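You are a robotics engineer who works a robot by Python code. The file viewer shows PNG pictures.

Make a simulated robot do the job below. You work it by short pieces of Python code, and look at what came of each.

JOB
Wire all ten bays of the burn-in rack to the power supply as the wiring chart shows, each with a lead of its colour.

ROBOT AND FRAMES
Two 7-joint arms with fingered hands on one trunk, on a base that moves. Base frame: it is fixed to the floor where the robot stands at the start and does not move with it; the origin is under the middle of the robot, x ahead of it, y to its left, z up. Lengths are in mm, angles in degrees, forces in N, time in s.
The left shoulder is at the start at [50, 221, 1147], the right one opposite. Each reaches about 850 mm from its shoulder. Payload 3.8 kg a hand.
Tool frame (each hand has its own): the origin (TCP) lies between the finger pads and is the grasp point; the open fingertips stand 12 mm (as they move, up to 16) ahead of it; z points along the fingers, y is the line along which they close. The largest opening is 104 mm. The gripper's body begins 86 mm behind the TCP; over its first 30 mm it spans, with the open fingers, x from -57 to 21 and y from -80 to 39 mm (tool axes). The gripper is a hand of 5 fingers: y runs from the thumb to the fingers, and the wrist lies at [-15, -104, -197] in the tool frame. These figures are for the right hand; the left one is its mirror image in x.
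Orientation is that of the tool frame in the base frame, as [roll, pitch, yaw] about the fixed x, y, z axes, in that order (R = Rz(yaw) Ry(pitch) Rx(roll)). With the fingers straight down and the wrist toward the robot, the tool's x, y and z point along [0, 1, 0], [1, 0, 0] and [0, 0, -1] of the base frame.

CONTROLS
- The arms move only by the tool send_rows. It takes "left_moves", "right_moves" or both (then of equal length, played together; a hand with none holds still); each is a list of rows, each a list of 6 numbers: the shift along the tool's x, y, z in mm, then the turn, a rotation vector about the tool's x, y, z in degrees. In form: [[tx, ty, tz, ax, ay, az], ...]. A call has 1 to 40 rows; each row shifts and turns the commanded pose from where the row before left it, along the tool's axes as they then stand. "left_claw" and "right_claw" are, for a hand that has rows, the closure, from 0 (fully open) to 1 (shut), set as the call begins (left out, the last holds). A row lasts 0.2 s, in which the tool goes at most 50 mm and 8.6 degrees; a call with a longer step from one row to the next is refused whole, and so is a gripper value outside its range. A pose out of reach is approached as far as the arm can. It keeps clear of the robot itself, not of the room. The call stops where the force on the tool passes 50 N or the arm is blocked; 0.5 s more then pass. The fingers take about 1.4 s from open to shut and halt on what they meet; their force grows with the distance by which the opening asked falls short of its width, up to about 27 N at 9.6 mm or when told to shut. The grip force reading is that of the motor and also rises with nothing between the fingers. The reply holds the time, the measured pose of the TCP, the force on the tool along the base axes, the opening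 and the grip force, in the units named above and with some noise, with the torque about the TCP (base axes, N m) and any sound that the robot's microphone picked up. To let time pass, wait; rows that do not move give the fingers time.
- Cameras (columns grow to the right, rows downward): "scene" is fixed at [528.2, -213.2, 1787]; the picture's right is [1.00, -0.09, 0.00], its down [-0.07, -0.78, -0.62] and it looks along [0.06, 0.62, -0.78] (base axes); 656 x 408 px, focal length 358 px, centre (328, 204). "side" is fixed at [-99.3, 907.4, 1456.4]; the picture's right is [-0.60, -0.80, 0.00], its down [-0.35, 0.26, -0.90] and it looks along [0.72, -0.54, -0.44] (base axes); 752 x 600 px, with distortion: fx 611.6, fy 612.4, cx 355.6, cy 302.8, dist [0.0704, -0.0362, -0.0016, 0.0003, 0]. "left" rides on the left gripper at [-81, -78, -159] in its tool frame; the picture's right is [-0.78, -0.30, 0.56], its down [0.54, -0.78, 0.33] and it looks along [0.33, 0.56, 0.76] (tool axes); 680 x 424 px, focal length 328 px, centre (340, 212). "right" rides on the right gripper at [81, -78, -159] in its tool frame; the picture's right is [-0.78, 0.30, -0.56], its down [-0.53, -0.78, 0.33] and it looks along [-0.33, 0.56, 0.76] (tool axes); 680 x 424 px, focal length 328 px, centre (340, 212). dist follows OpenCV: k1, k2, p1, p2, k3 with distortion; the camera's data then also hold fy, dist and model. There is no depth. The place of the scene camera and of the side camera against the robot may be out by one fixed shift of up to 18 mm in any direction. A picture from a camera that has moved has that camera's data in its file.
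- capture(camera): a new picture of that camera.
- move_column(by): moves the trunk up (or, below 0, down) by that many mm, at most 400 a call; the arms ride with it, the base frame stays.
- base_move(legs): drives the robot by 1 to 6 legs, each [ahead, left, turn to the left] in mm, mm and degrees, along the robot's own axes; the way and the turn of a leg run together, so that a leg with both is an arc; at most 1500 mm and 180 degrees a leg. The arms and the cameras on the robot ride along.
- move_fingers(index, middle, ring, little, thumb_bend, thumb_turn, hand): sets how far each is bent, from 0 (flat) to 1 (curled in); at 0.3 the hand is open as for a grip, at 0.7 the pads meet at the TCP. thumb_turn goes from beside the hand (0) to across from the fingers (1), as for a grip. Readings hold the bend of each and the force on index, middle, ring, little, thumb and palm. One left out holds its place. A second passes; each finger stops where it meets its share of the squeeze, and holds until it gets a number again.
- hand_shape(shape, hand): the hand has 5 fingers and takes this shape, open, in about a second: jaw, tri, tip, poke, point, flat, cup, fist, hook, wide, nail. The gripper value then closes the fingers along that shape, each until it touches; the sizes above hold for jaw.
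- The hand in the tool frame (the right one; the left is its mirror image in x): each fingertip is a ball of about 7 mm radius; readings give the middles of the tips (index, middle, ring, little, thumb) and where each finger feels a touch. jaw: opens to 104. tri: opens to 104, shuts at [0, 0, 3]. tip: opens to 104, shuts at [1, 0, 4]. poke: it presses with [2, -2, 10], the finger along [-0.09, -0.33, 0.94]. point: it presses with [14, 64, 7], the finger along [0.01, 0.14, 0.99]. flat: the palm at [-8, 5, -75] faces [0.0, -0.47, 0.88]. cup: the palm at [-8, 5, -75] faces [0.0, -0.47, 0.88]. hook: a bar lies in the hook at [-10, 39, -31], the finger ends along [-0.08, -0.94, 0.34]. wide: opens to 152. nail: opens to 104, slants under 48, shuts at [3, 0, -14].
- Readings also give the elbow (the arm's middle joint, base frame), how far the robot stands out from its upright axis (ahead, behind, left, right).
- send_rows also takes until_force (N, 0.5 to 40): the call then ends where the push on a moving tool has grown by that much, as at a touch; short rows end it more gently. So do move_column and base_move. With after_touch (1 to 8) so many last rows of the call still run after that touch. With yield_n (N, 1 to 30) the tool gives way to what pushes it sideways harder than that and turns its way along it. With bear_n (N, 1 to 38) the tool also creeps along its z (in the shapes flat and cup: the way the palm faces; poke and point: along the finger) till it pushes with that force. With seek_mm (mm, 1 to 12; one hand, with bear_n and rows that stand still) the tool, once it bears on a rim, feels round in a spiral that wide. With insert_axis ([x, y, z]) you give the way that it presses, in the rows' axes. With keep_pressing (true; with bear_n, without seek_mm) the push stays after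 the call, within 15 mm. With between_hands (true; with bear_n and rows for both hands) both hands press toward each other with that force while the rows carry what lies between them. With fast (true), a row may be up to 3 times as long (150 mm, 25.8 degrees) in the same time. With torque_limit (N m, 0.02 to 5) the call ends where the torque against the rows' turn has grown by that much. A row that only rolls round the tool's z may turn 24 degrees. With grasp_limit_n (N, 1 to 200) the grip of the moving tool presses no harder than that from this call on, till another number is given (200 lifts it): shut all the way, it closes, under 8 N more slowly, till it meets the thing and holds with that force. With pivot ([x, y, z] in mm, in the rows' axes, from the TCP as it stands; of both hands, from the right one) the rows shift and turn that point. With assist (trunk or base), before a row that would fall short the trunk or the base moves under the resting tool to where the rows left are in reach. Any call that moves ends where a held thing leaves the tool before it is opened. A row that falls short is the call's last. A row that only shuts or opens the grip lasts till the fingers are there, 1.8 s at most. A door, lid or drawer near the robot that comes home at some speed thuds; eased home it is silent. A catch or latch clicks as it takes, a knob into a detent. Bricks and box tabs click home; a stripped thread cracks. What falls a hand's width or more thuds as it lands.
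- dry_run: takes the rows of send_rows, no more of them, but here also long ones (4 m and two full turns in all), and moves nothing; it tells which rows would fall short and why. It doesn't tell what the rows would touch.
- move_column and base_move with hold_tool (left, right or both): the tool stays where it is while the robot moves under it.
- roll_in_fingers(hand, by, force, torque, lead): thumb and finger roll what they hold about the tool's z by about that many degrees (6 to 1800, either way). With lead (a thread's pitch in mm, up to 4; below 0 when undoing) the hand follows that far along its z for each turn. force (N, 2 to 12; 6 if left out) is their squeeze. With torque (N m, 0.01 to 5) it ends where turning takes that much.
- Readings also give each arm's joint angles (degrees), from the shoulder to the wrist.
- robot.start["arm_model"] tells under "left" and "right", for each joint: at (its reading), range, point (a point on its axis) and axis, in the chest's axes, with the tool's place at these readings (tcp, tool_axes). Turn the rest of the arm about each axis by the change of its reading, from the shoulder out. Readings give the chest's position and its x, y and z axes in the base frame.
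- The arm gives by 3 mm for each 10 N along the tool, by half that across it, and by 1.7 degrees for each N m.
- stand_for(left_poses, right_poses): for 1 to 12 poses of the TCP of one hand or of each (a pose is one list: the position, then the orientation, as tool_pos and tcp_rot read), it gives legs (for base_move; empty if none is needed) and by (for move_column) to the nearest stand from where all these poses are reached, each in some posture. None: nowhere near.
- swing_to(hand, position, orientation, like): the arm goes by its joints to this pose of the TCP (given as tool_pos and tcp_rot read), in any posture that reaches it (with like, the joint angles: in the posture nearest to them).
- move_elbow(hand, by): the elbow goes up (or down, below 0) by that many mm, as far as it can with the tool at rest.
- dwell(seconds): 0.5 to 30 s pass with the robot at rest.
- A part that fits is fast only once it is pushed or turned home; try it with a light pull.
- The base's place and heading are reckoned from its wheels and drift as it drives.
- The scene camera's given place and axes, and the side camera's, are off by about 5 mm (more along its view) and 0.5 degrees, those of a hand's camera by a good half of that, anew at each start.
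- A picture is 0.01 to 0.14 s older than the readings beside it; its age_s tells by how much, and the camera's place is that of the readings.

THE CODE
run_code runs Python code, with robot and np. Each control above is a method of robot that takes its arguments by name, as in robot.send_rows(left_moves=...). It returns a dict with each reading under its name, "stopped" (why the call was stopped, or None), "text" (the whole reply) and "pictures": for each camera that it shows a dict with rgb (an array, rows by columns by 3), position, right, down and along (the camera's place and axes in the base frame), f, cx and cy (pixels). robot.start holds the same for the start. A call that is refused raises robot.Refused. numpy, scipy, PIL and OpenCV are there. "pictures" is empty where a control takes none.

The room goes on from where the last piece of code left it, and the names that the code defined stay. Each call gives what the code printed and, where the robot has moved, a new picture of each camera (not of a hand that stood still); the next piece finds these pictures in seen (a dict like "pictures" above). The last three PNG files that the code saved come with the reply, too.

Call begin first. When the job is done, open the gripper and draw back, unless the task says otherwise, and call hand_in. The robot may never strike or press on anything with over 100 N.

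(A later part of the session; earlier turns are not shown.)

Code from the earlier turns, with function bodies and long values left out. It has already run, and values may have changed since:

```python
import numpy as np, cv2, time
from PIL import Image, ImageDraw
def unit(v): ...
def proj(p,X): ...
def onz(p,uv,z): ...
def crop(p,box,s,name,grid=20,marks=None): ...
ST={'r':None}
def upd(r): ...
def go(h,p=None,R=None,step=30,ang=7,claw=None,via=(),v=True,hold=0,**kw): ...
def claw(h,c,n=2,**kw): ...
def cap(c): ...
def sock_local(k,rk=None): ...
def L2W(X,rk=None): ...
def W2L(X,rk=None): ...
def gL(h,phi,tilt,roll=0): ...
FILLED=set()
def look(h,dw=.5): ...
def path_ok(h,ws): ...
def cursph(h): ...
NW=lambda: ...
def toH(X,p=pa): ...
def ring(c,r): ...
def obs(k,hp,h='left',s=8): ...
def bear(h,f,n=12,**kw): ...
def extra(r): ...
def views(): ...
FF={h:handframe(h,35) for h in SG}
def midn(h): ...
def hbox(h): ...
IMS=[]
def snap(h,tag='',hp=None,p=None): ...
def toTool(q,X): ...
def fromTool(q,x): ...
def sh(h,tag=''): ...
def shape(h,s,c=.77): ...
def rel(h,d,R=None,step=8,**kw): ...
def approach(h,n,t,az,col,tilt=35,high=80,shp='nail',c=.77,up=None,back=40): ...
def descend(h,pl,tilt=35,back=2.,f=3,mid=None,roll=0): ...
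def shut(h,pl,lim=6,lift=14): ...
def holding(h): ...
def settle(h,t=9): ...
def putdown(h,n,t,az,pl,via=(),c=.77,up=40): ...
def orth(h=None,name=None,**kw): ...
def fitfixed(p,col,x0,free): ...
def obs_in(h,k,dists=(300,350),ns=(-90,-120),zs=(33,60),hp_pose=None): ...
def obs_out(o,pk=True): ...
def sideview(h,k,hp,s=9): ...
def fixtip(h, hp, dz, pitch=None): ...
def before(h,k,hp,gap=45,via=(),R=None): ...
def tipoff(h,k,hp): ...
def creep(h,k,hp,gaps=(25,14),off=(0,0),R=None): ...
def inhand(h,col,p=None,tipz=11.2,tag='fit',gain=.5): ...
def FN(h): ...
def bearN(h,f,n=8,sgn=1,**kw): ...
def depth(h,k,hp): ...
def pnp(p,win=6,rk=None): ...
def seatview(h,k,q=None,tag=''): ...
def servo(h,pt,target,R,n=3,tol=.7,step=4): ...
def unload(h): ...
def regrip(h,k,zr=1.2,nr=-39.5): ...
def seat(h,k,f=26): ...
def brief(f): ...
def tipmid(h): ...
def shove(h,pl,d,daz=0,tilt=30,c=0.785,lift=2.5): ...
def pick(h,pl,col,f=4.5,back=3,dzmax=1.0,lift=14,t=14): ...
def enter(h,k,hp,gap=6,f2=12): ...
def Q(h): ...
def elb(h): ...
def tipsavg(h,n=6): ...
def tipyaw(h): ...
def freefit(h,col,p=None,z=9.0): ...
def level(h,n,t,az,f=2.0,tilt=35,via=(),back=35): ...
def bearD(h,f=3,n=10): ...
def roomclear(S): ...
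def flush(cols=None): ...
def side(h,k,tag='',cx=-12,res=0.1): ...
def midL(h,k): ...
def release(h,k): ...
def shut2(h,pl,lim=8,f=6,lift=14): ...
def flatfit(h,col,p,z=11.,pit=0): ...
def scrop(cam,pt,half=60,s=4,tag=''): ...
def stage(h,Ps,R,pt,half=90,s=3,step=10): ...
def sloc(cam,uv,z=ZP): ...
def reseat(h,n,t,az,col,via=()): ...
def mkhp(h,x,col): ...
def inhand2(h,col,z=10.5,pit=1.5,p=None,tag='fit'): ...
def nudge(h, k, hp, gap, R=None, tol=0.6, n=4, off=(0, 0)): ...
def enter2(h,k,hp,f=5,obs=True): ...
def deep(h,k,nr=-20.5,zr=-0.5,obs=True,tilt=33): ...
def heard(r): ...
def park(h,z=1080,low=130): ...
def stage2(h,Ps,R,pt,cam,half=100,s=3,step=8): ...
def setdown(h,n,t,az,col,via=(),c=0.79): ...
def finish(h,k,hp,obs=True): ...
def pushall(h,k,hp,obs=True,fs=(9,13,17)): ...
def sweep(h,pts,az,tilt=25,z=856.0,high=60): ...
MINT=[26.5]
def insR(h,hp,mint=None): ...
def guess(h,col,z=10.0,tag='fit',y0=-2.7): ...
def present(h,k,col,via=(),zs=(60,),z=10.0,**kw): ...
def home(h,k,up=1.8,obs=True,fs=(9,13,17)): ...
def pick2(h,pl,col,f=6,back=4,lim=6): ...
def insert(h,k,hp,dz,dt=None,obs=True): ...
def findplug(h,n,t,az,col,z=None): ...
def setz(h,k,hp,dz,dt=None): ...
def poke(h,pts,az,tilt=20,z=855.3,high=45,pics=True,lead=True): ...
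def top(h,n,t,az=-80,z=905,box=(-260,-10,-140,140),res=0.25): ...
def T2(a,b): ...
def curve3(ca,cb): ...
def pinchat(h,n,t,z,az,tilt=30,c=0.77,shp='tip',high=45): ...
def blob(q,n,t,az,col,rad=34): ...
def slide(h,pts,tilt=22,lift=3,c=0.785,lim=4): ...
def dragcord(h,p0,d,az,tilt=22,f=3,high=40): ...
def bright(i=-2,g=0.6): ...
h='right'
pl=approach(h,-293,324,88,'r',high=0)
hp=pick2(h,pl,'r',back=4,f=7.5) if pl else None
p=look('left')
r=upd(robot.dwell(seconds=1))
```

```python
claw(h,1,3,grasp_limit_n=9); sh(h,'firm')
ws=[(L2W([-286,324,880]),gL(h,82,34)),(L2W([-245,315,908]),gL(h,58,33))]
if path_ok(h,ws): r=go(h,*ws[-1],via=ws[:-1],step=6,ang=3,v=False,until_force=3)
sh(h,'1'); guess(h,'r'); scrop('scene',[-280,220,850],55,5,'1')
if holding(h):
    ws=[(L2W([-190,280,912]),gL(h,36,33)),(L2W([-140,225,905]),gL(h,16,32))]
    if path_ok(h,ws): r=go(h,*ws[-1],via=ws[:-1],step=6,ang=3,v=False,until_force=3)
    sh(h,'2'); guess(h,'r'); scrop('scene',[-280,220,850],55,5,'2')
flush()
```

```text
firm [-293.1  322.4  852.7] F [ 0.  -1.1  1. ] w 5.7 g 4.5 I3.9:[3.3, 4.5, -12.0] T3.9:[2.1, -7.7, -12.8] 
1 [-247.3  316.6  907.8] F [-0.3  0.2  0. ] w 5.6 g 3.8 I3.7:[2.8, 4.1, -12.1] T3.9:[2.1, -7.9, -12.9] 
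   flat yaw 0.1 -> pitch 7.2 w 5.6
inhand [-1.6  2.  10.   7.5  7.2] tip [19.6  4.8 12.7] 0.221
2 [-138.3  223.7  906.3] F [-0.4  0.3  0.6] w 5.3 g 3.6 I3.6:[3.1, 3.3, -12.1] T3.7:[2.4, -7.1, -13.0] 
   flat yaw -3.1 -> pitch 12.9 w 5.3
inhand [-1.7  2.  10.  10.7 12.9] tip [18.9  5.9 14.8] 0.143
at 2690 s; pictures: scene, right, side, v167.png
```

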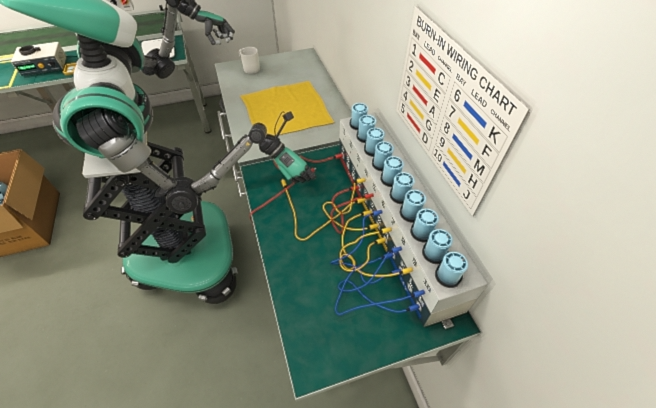

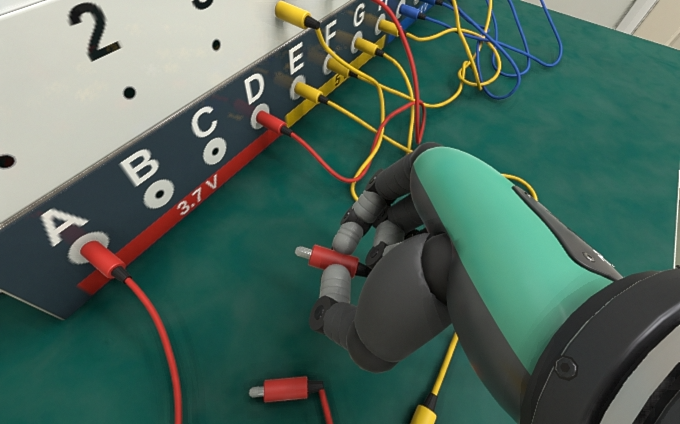

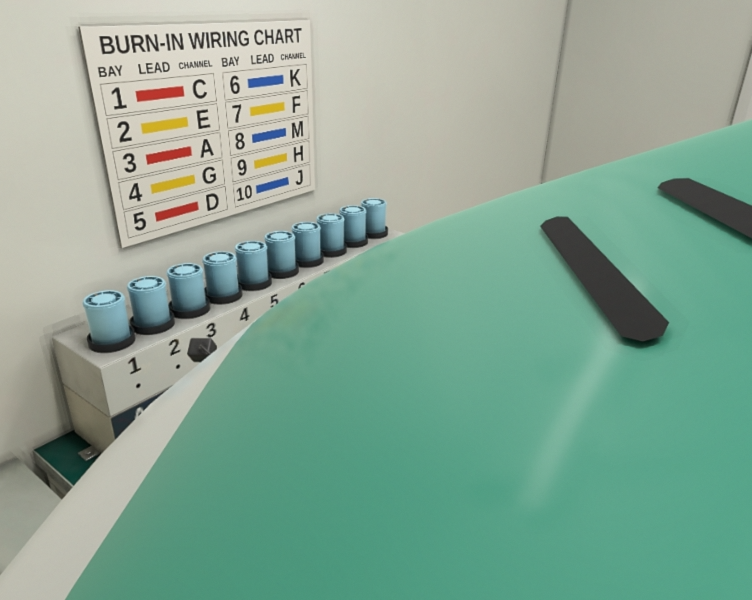

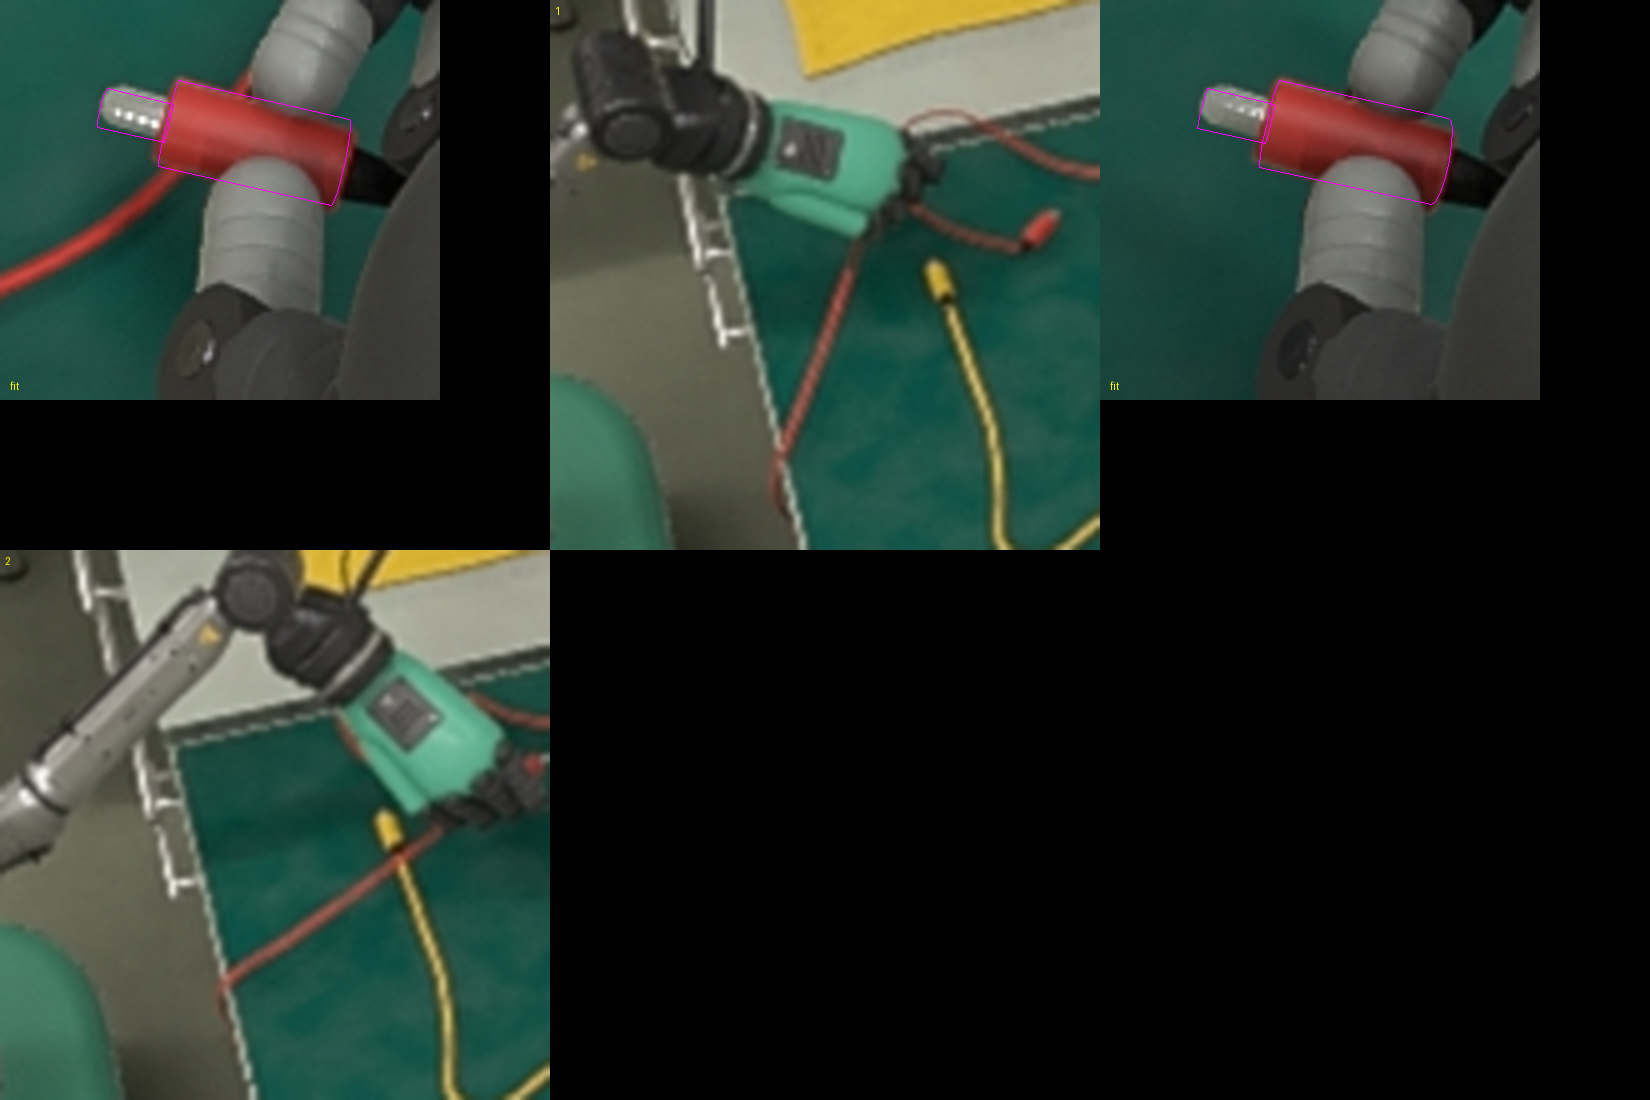

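```python
hp=present(h,'C','r',zs=(72,),via=[(L2W([-105,195,895]),gL(h,2,31))])
if hp: bright()
flush()
```

```text
flat yaw -3.1 -> pitch 13.0 w 5.3
inhand [-1.7  2.  10.  10.7 13. ] tip [18.9  5.8 14.8] 0.144
before [-67.  186.5 874.2] F [-0.2 -1.1 -0.6] w 5.3 g 4.0 I3.8:[2.9, 4.0, -12.3] T3.5:[2.1, -7.1, -13.4] 
q [ 52.  11.  -9.  68. -27. -94. 104.] elbow [-465.  294.  958.]
   flat yaw -2.1 -> pitch 11.3 w 5.3
inhand [-1.9  2.2 10.  11.4 11.3] tip [18.8  6.4 14.2] 0.169
  gap 32 tip [-31.9   0.1   0.3] lm 9
  gap 22 tip [-22.5  -0.9  -0. ] lm 7
 at [-8.2 -1.6 -0.8] [ 62.   9. -10.  51. -28. -88. 108.] clear 2.0
view [-120.  539.  959.] [ 83.   5. -82.  57. -54.  53. -12.] m 28 cl 35
own lm 0 obs lm 8 tip [-8.1 -0.7  0.1] axis [ 1.   -0.01  0.05]
at 2710 s; pictures: scene, right, left, side, v168.png
```

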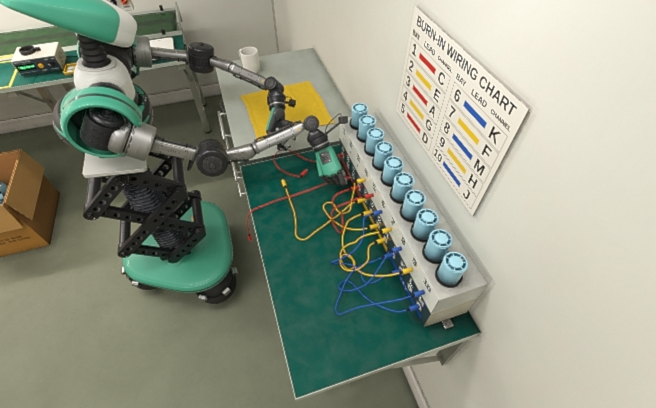

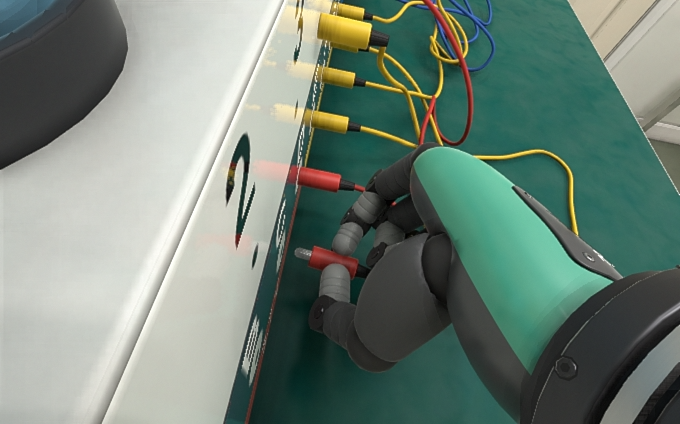

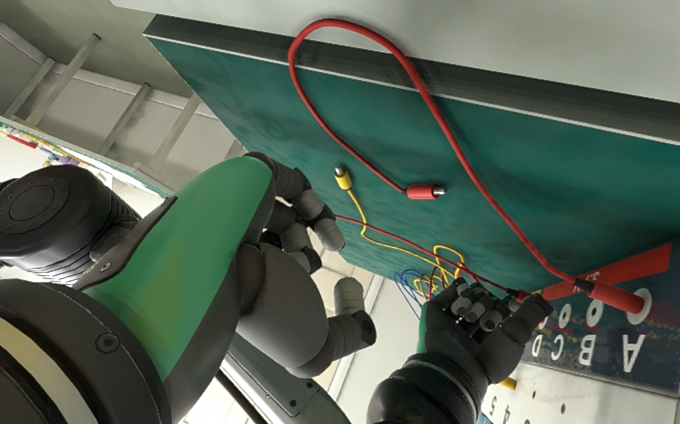

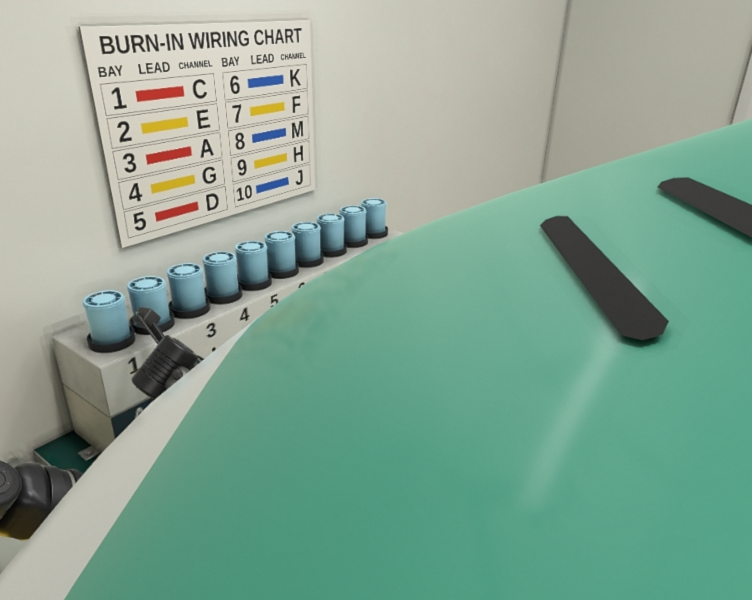

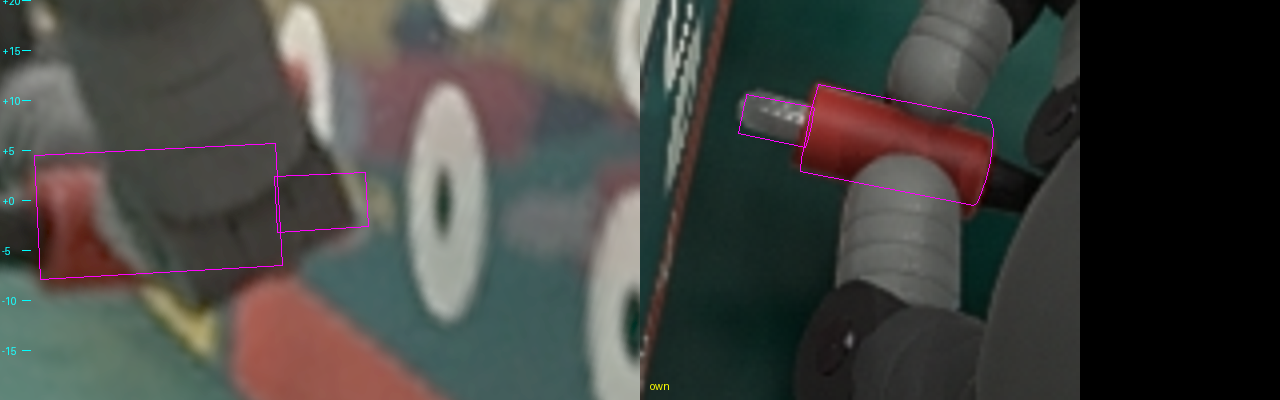

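```python
qo=pnp(look(h,0.5)); print(qo['n'])
im=crop(qo,(285,225,395,295),11,None,grid=10)
a=np.asarray(im).astype(float)/255; Image.fromarray((255*a**0.6).astype(np.uint8)).save('a.png')
S=sock_local('C')
for x in (-8,-17,-43,-53): print(x,np.round(proj(qo,L2W(S+[x,0,-2.5])),1))
```

```text
0
-8 [294.9 256.2]
-17 [310.9 258.9]
-43 [356.5 266.5]
-53 [373.8 269.4]
at 2711 s; pictures: scene, side, a.png
```

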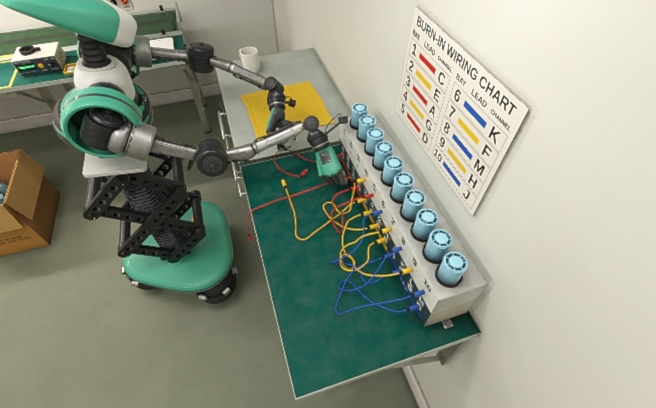

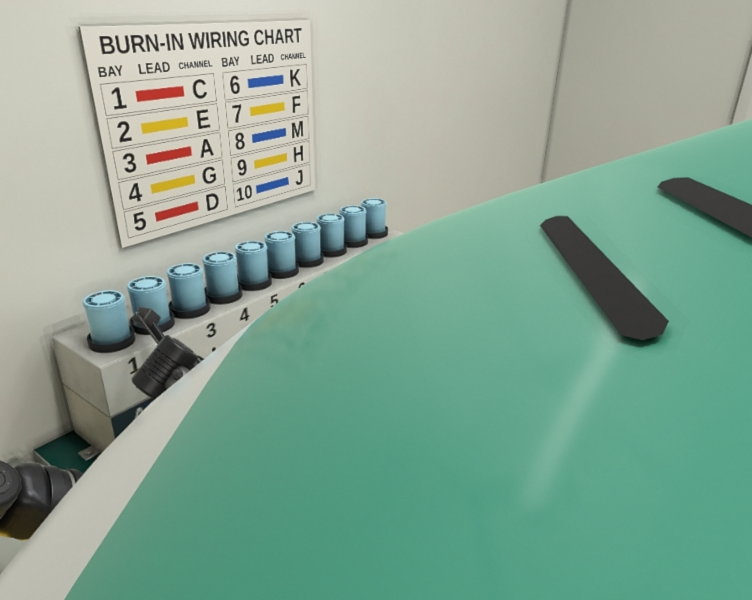

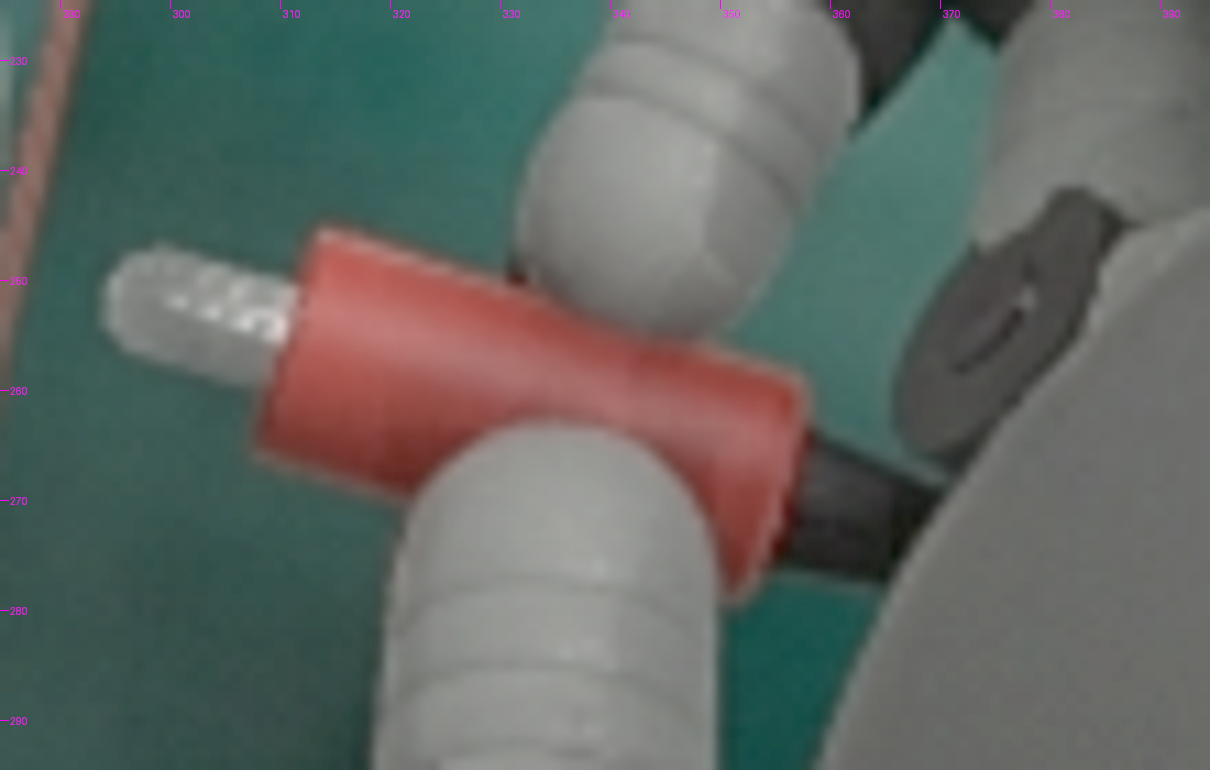

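```python
def manual(h,q,k,front,rear,zf,zr,col):
    z0=sock_local(k)[2]
    Pf=onz(q,front,z0+zf); Pr=onz(q,rear,z0+zr)
    F=FF[h]; f=F.T@toTool(q,Pf); r_=F.T@toTool(q,Pr)
    a=unit(f-r_); print('len',np.linalg.norm(f-r_).round(1),'L',(W2L(Pf)-sock_local(k)).round(1),(W2L(Pr)-sock_local(k)).round(1))
    x=np.r_[(f+r_)/2,np.degrees(np.arctan2(a[1],a[0])),np.degrees(np.arcsin(a[2]))]
    print(x.round(1)); return mkhp(h,x,col)
hp=manual(h,qo,'C',(310.5,255.7),(355,269),-2.0,-2.6,'r')
rel(h,[-14,0,1],step=3)
MINT[0]=28
R=insR(h,hp)
nudge(h,'C',hp,28,R=R,n=1)
creep(h,'C',hp,gaps=(26,20),R=R)
print(nudge(h,'C',hp,8),Q(h),roomclear(cursph(h)).min())
sideview(h,'C',hp); bright(); flush()
```

```text
len 26.0 L [-16.5  -1.6  -2. ] [-42.3   1.6  -2.6]
[-1.6  2.8  8.9  4.6  9.7]
  gap 26 tip [-25.9   0.   -0.2] lm 9
  gap 20 tip [-19.9  -0.5  -0.3] lm 9
[-7.32 -0.14  1.41] [ 58.  12. -11.  59. -24. -85. 103.] 13.069460855150723
own lm 6 obs lm 8 tip [-6.8 -0.6  0.4] axis [ 1.   -0.    0.05]
at 2720 s; pictures: scene, right, side, v169.png
```

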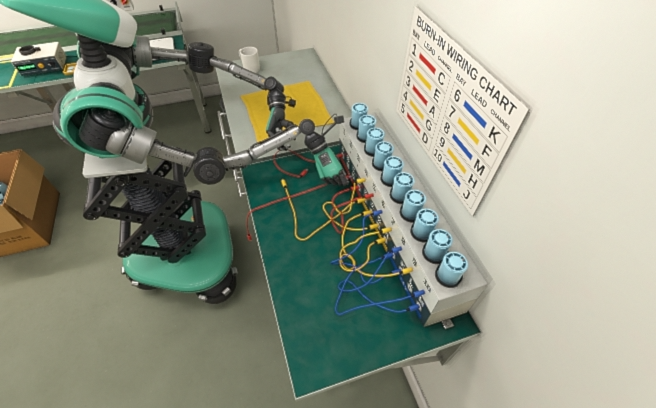

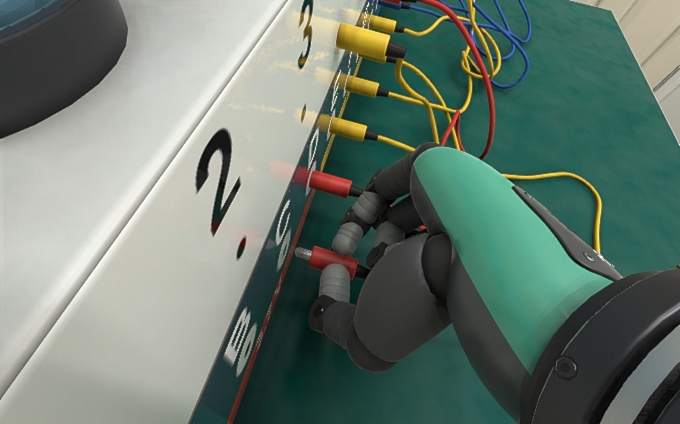

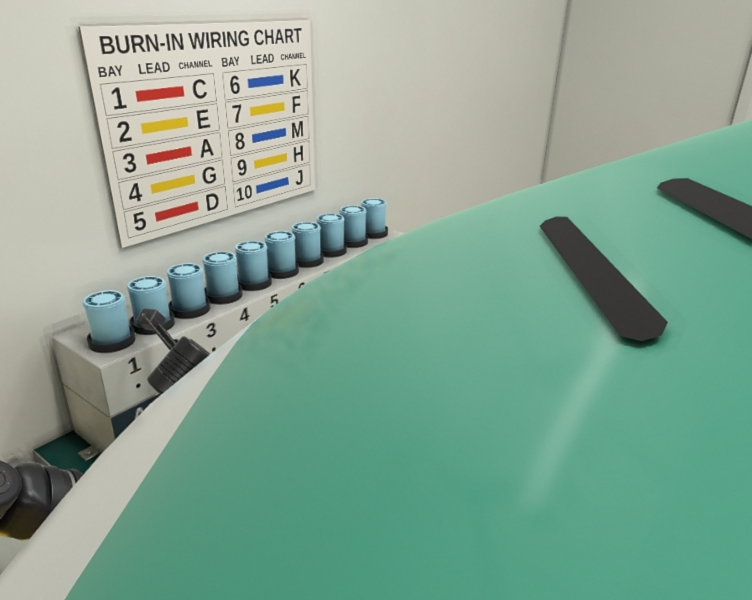

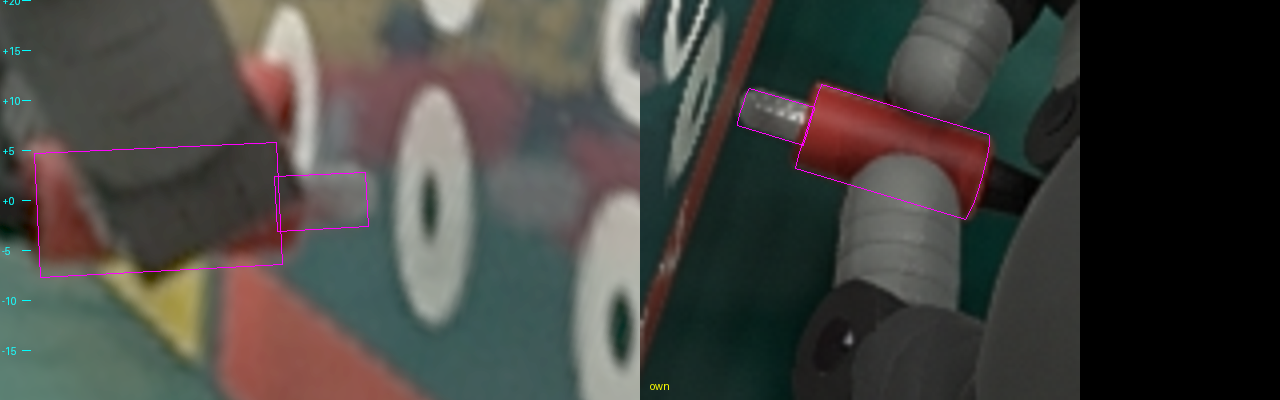

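```python
setz(h,'C',hp,1.4)
d=enter2(h,'C',hp)
got=False
if d[0]>1.2:
    IMS[:]=IMS[-2:]
    got=pushall(h,'C',hp,True)
print(got, ST['r'][h+'_width'])
if got: side(h,'C','home')
flush()
```

```text
at [-2.4 -0.4  0.5]
mouth [-19.8 183.8 877. ] F [-2.9  0.8  1. ] w 4.6 g 8.2 I5.2:[-0.8, 4.1, -8.0] T5.4:[2.2, -7.4, -8.8] 
 depth [ 1.6 -1.5 -0.3]
b5 [-18.6 185.  878. ] F [-3.5  1.  -0.2] w 4.3 g 12.2 I10.1:[0.0, 4.0, -7.9] T10.9:[2.1, -7.4, -9.9] 
 depth [ 2.8 -0.3  0.7]
b9 [-17.7 185.6 876.5] F [-9.   1.  -0.2] w 3.2 g 24.0 I20.6:[-0.6, 4.2, -7.0] T21.4:[1.4, -7.9, -8.9] 
 depth [ 3.7  0.2 -0.8]
False 3.2
at 2728 s; pictures: scene, right, side, v170.png
```

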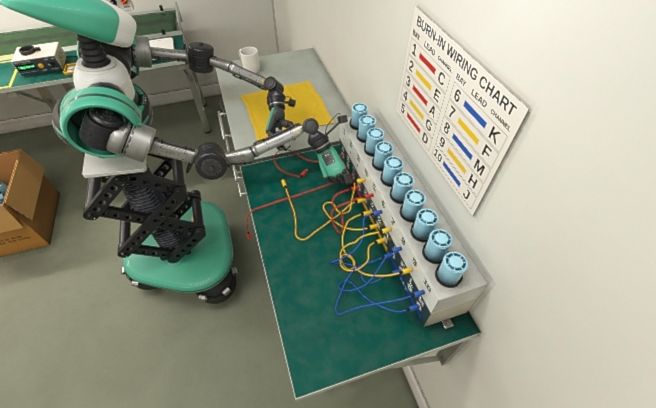

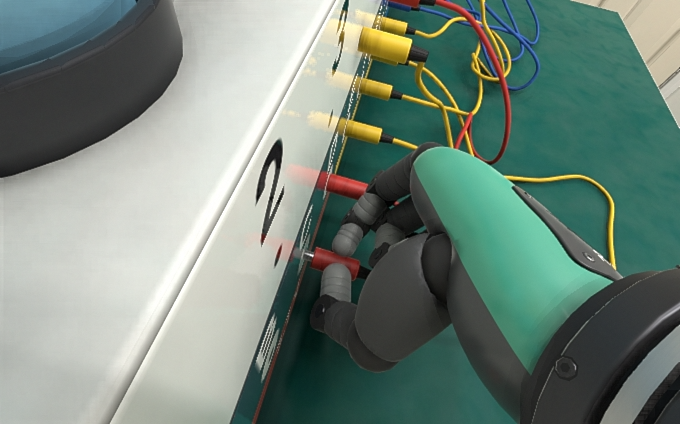

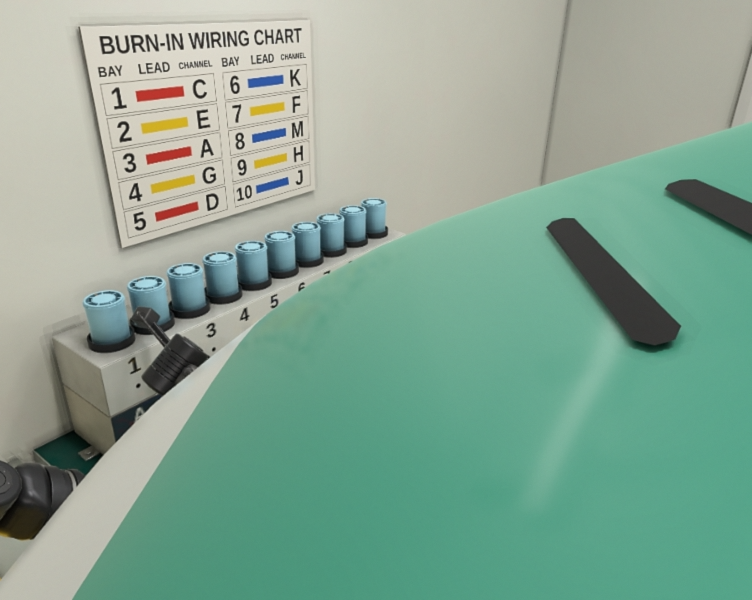

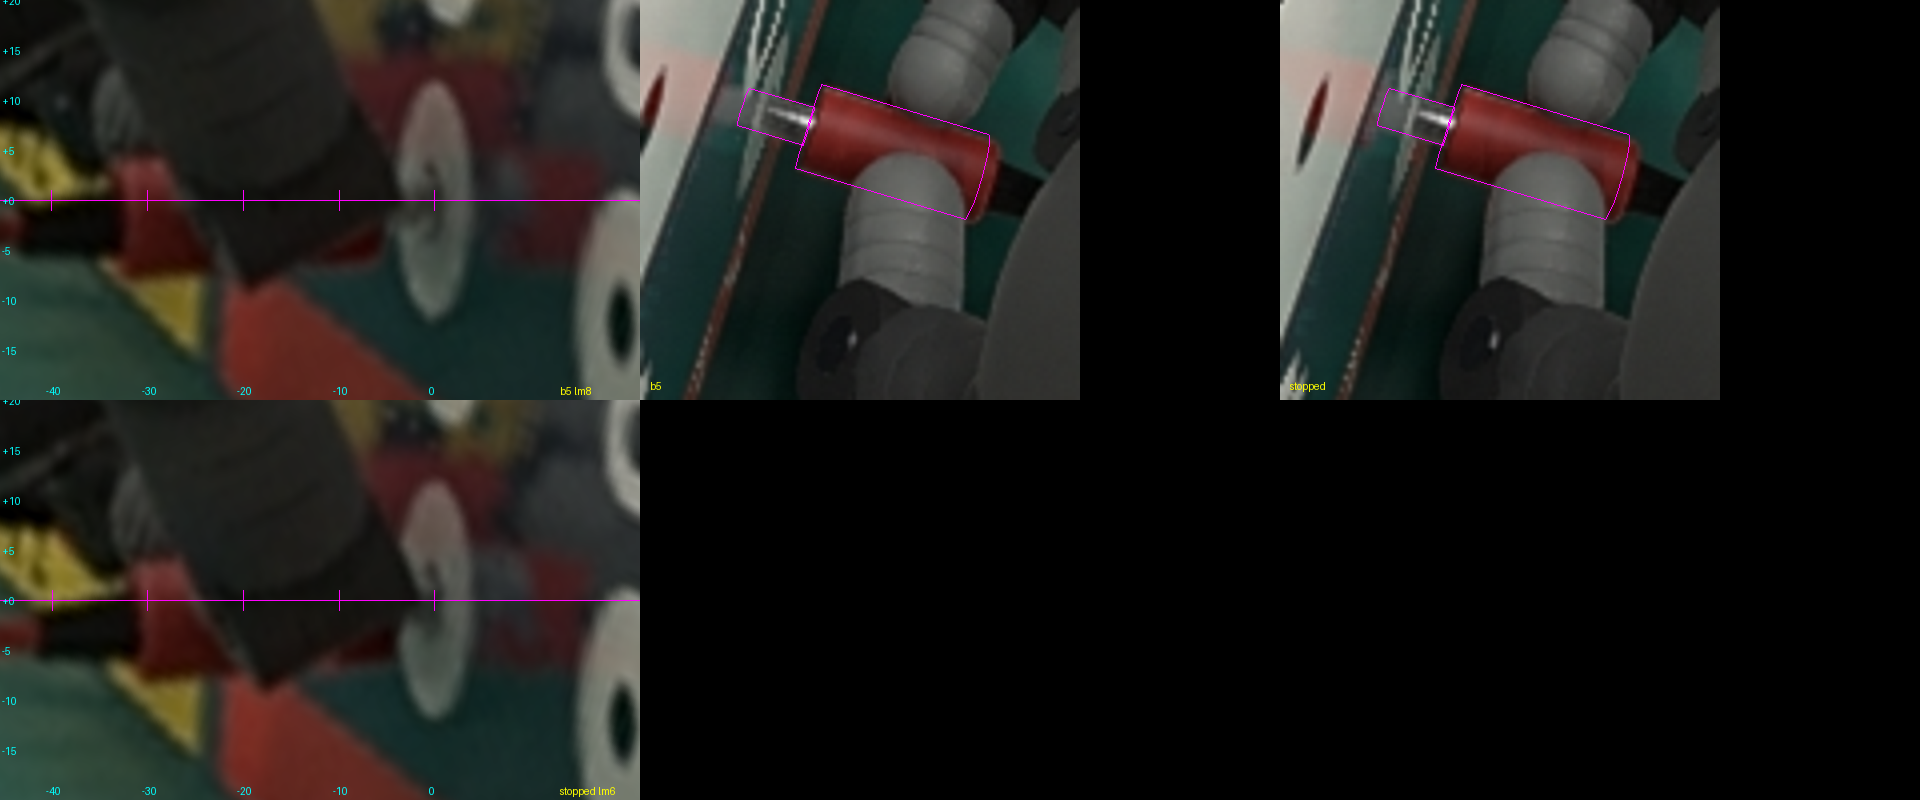

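```python
rel(h,[0,0,1.3],step=1,hold=1); sh(h,'lev')
got=False
for f in (12,15,18):
    r=bearN(h,f,7,grasp_limit_n=24); sh(h,'b%d'%f); print(depth(h,'C',hp).round(1))
    if heard(r): got=True; break
    if not holding(h) or r[h+'_width']<2.0: break
side(h,'C','pushed'); bright(-1); snap(h,'pushed',hp); print(got)
flush()
```

```text
lev [-17.7 185.6 876.5] F [-8.7  0.3 -0.6] w 3.2 g 24.0 I21.2:[-0.6, 4.1, -7.4] T21.8:[1.5, -7.7, -7.7] 
b12 [-13.3 184.8 878.3] F [-8.8  2.2 -0.8] w 3.2 g 24.2 I22.1:[-0.5, 3.0, -8.3] T22.0:[2.5, -8.5, -9.1] 
[ 8.2 -0.6  0.9]
   >> ['heard: snap']
b15 [-10.1 185.7 877.9] F [-13.    2.4  -1.6] w 3.2 g 24.7 I22.4:[0.2, 2.0, -8.0] T22.7:[1.6, -8.0, -9.0] 
[11.3  0.3  0.5]
True
at 2732 s; pictures: scene, right, side, v171.png
```

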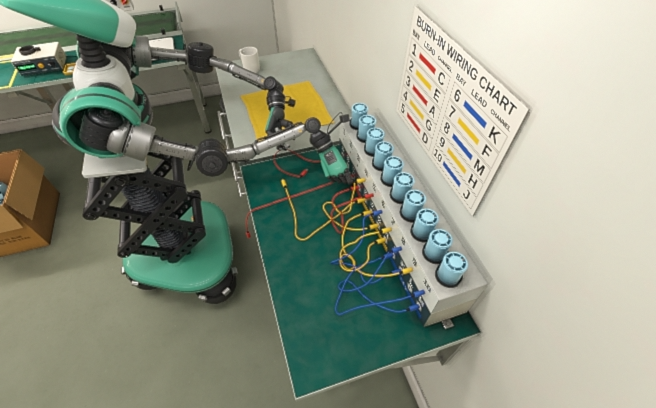

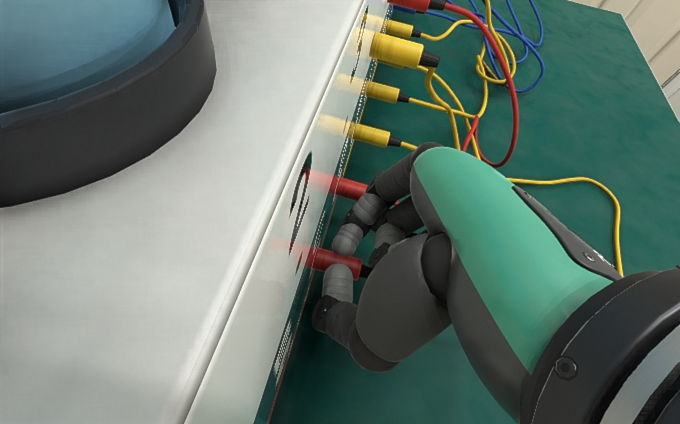

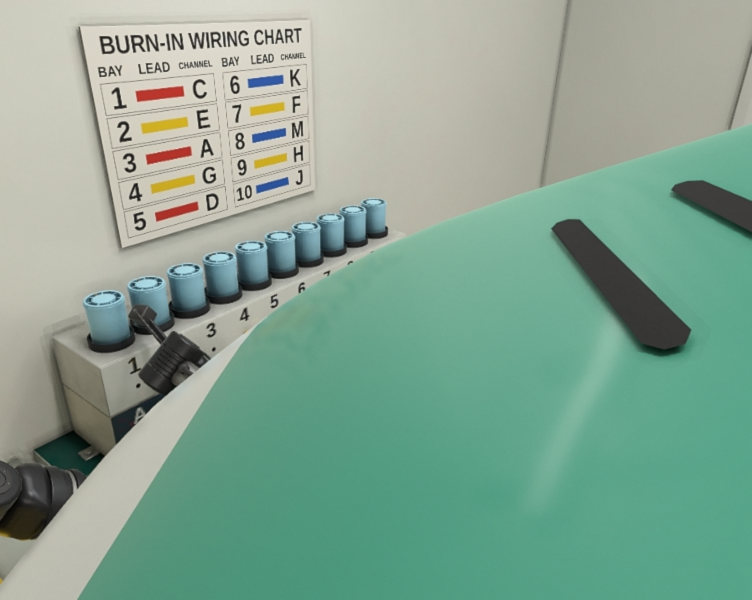

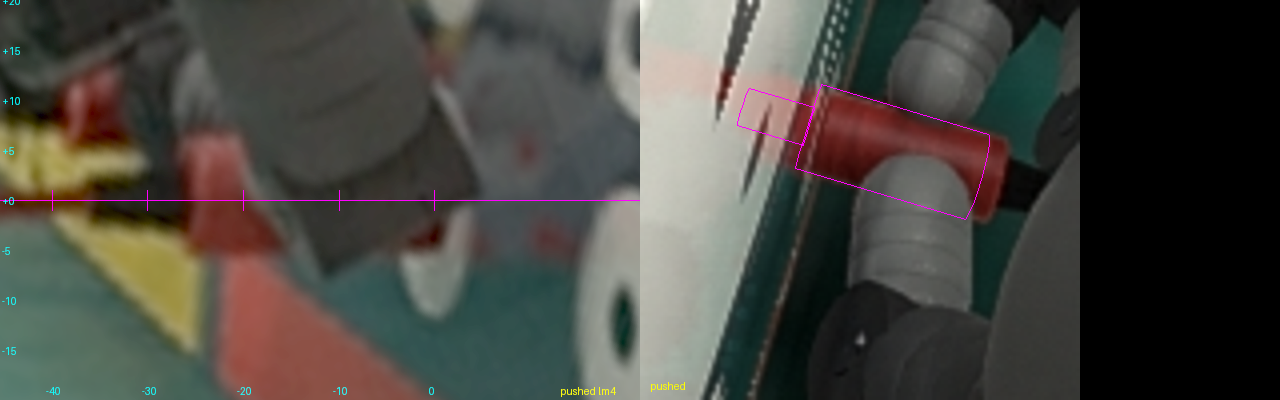

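```python
release(h,'C'); side(h,'C','free'); bright(-1)
print(FILLED)
shape(h,'nail',0.74)
m=midn(h); R=gL(h,0,22)
go(h,L2W([-100,189,900])-R@m,R,step=8,v=False,hold=1)
side(h,'C','cord',cx=-100,res=0.3); bright(-1)
q=pnp(look(h,0.5)); print(q['n'],W2L(fromTool(q,m)))
flush()
```

```text
{'C', 'G', 'D', '5', 'A', '7', 'K', '6', 'E', 'M', '8', '4', '10', 'J', '9', 'F', 'H'}
6 [-99.15 188.87 900.15]
at 2742 s; pictures: scene, right, side, v172.png
```

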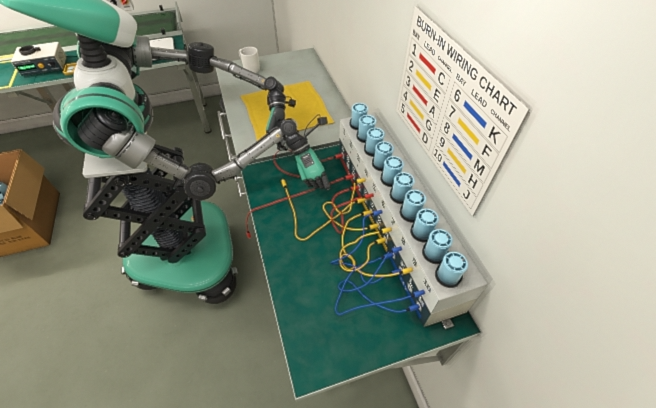

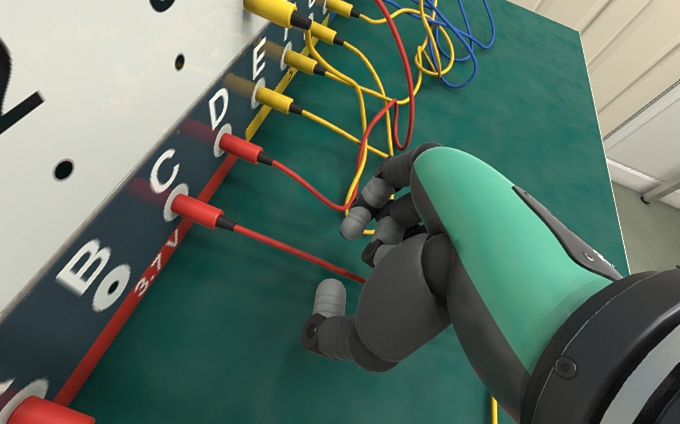

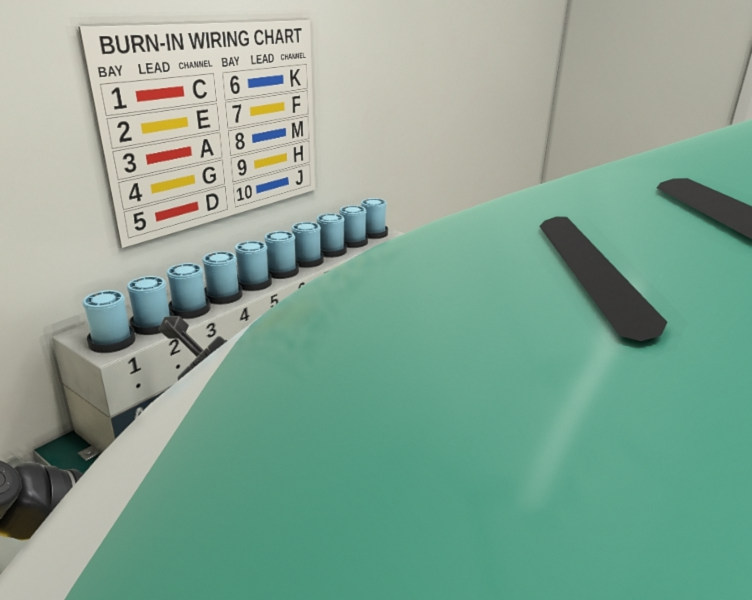

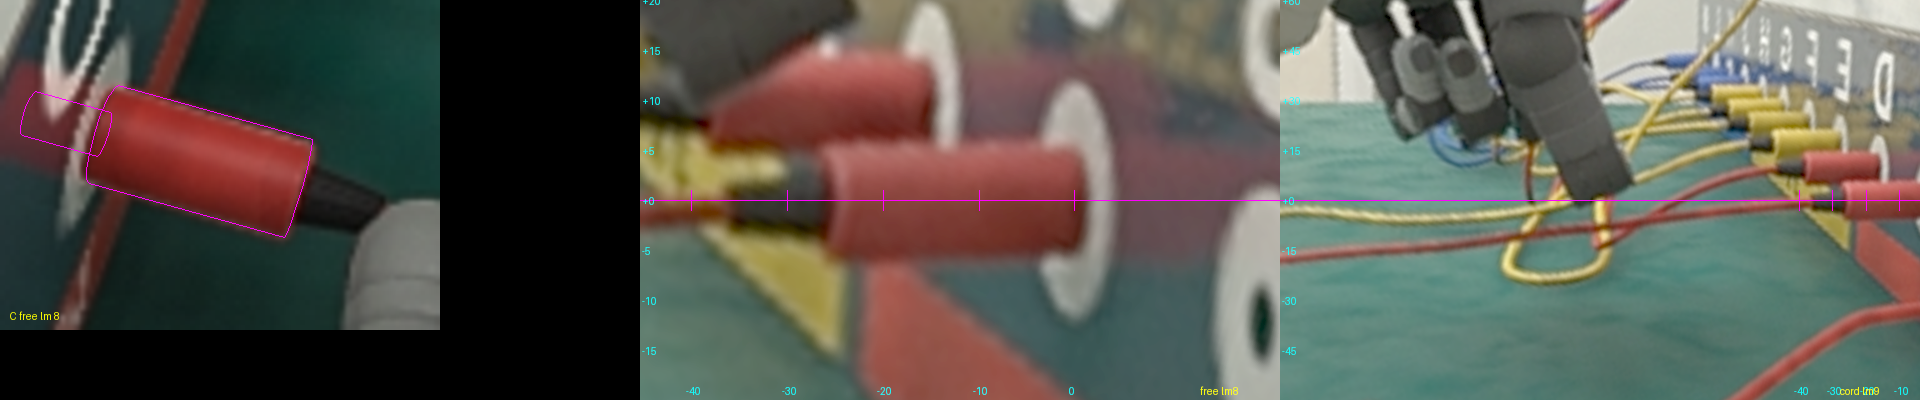

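```python
claw(h,0.80,3)
go(h,L2W([-100,188.5,866])-R@m,R,step=4,v=False,hold=1,until_force=3); sh(h,'low'); snap(h,'low')
side(h,'C','low',cx=-100,res=0.3); bright(-1)
claw(h,1,8,grasp_limit_n=7); sh(h,'ring'); snap(h,'ring')
rel(h,[0,0,35],step=5,until_force=3,hold=1); sh(h,'up'); snap(h,'up'); side(h,'C','up',cx=-100,res=0.3); bright(-1)
flush()
```

```text
low [-97.2 188.1 851.2] F [ 1.  -0.3 -0.8] w 21.2 g 0.0  
ring [-97.3 188.1 851.3] F [0.3 0.1 0. ] w 0.0 g 7.0  
up [-96.4 188.6 886.3] F [ 0.3  0.2 -0.8] w 0.0 g 6.7
at 2751 s; pictures: scene, right, side, v173.png
```

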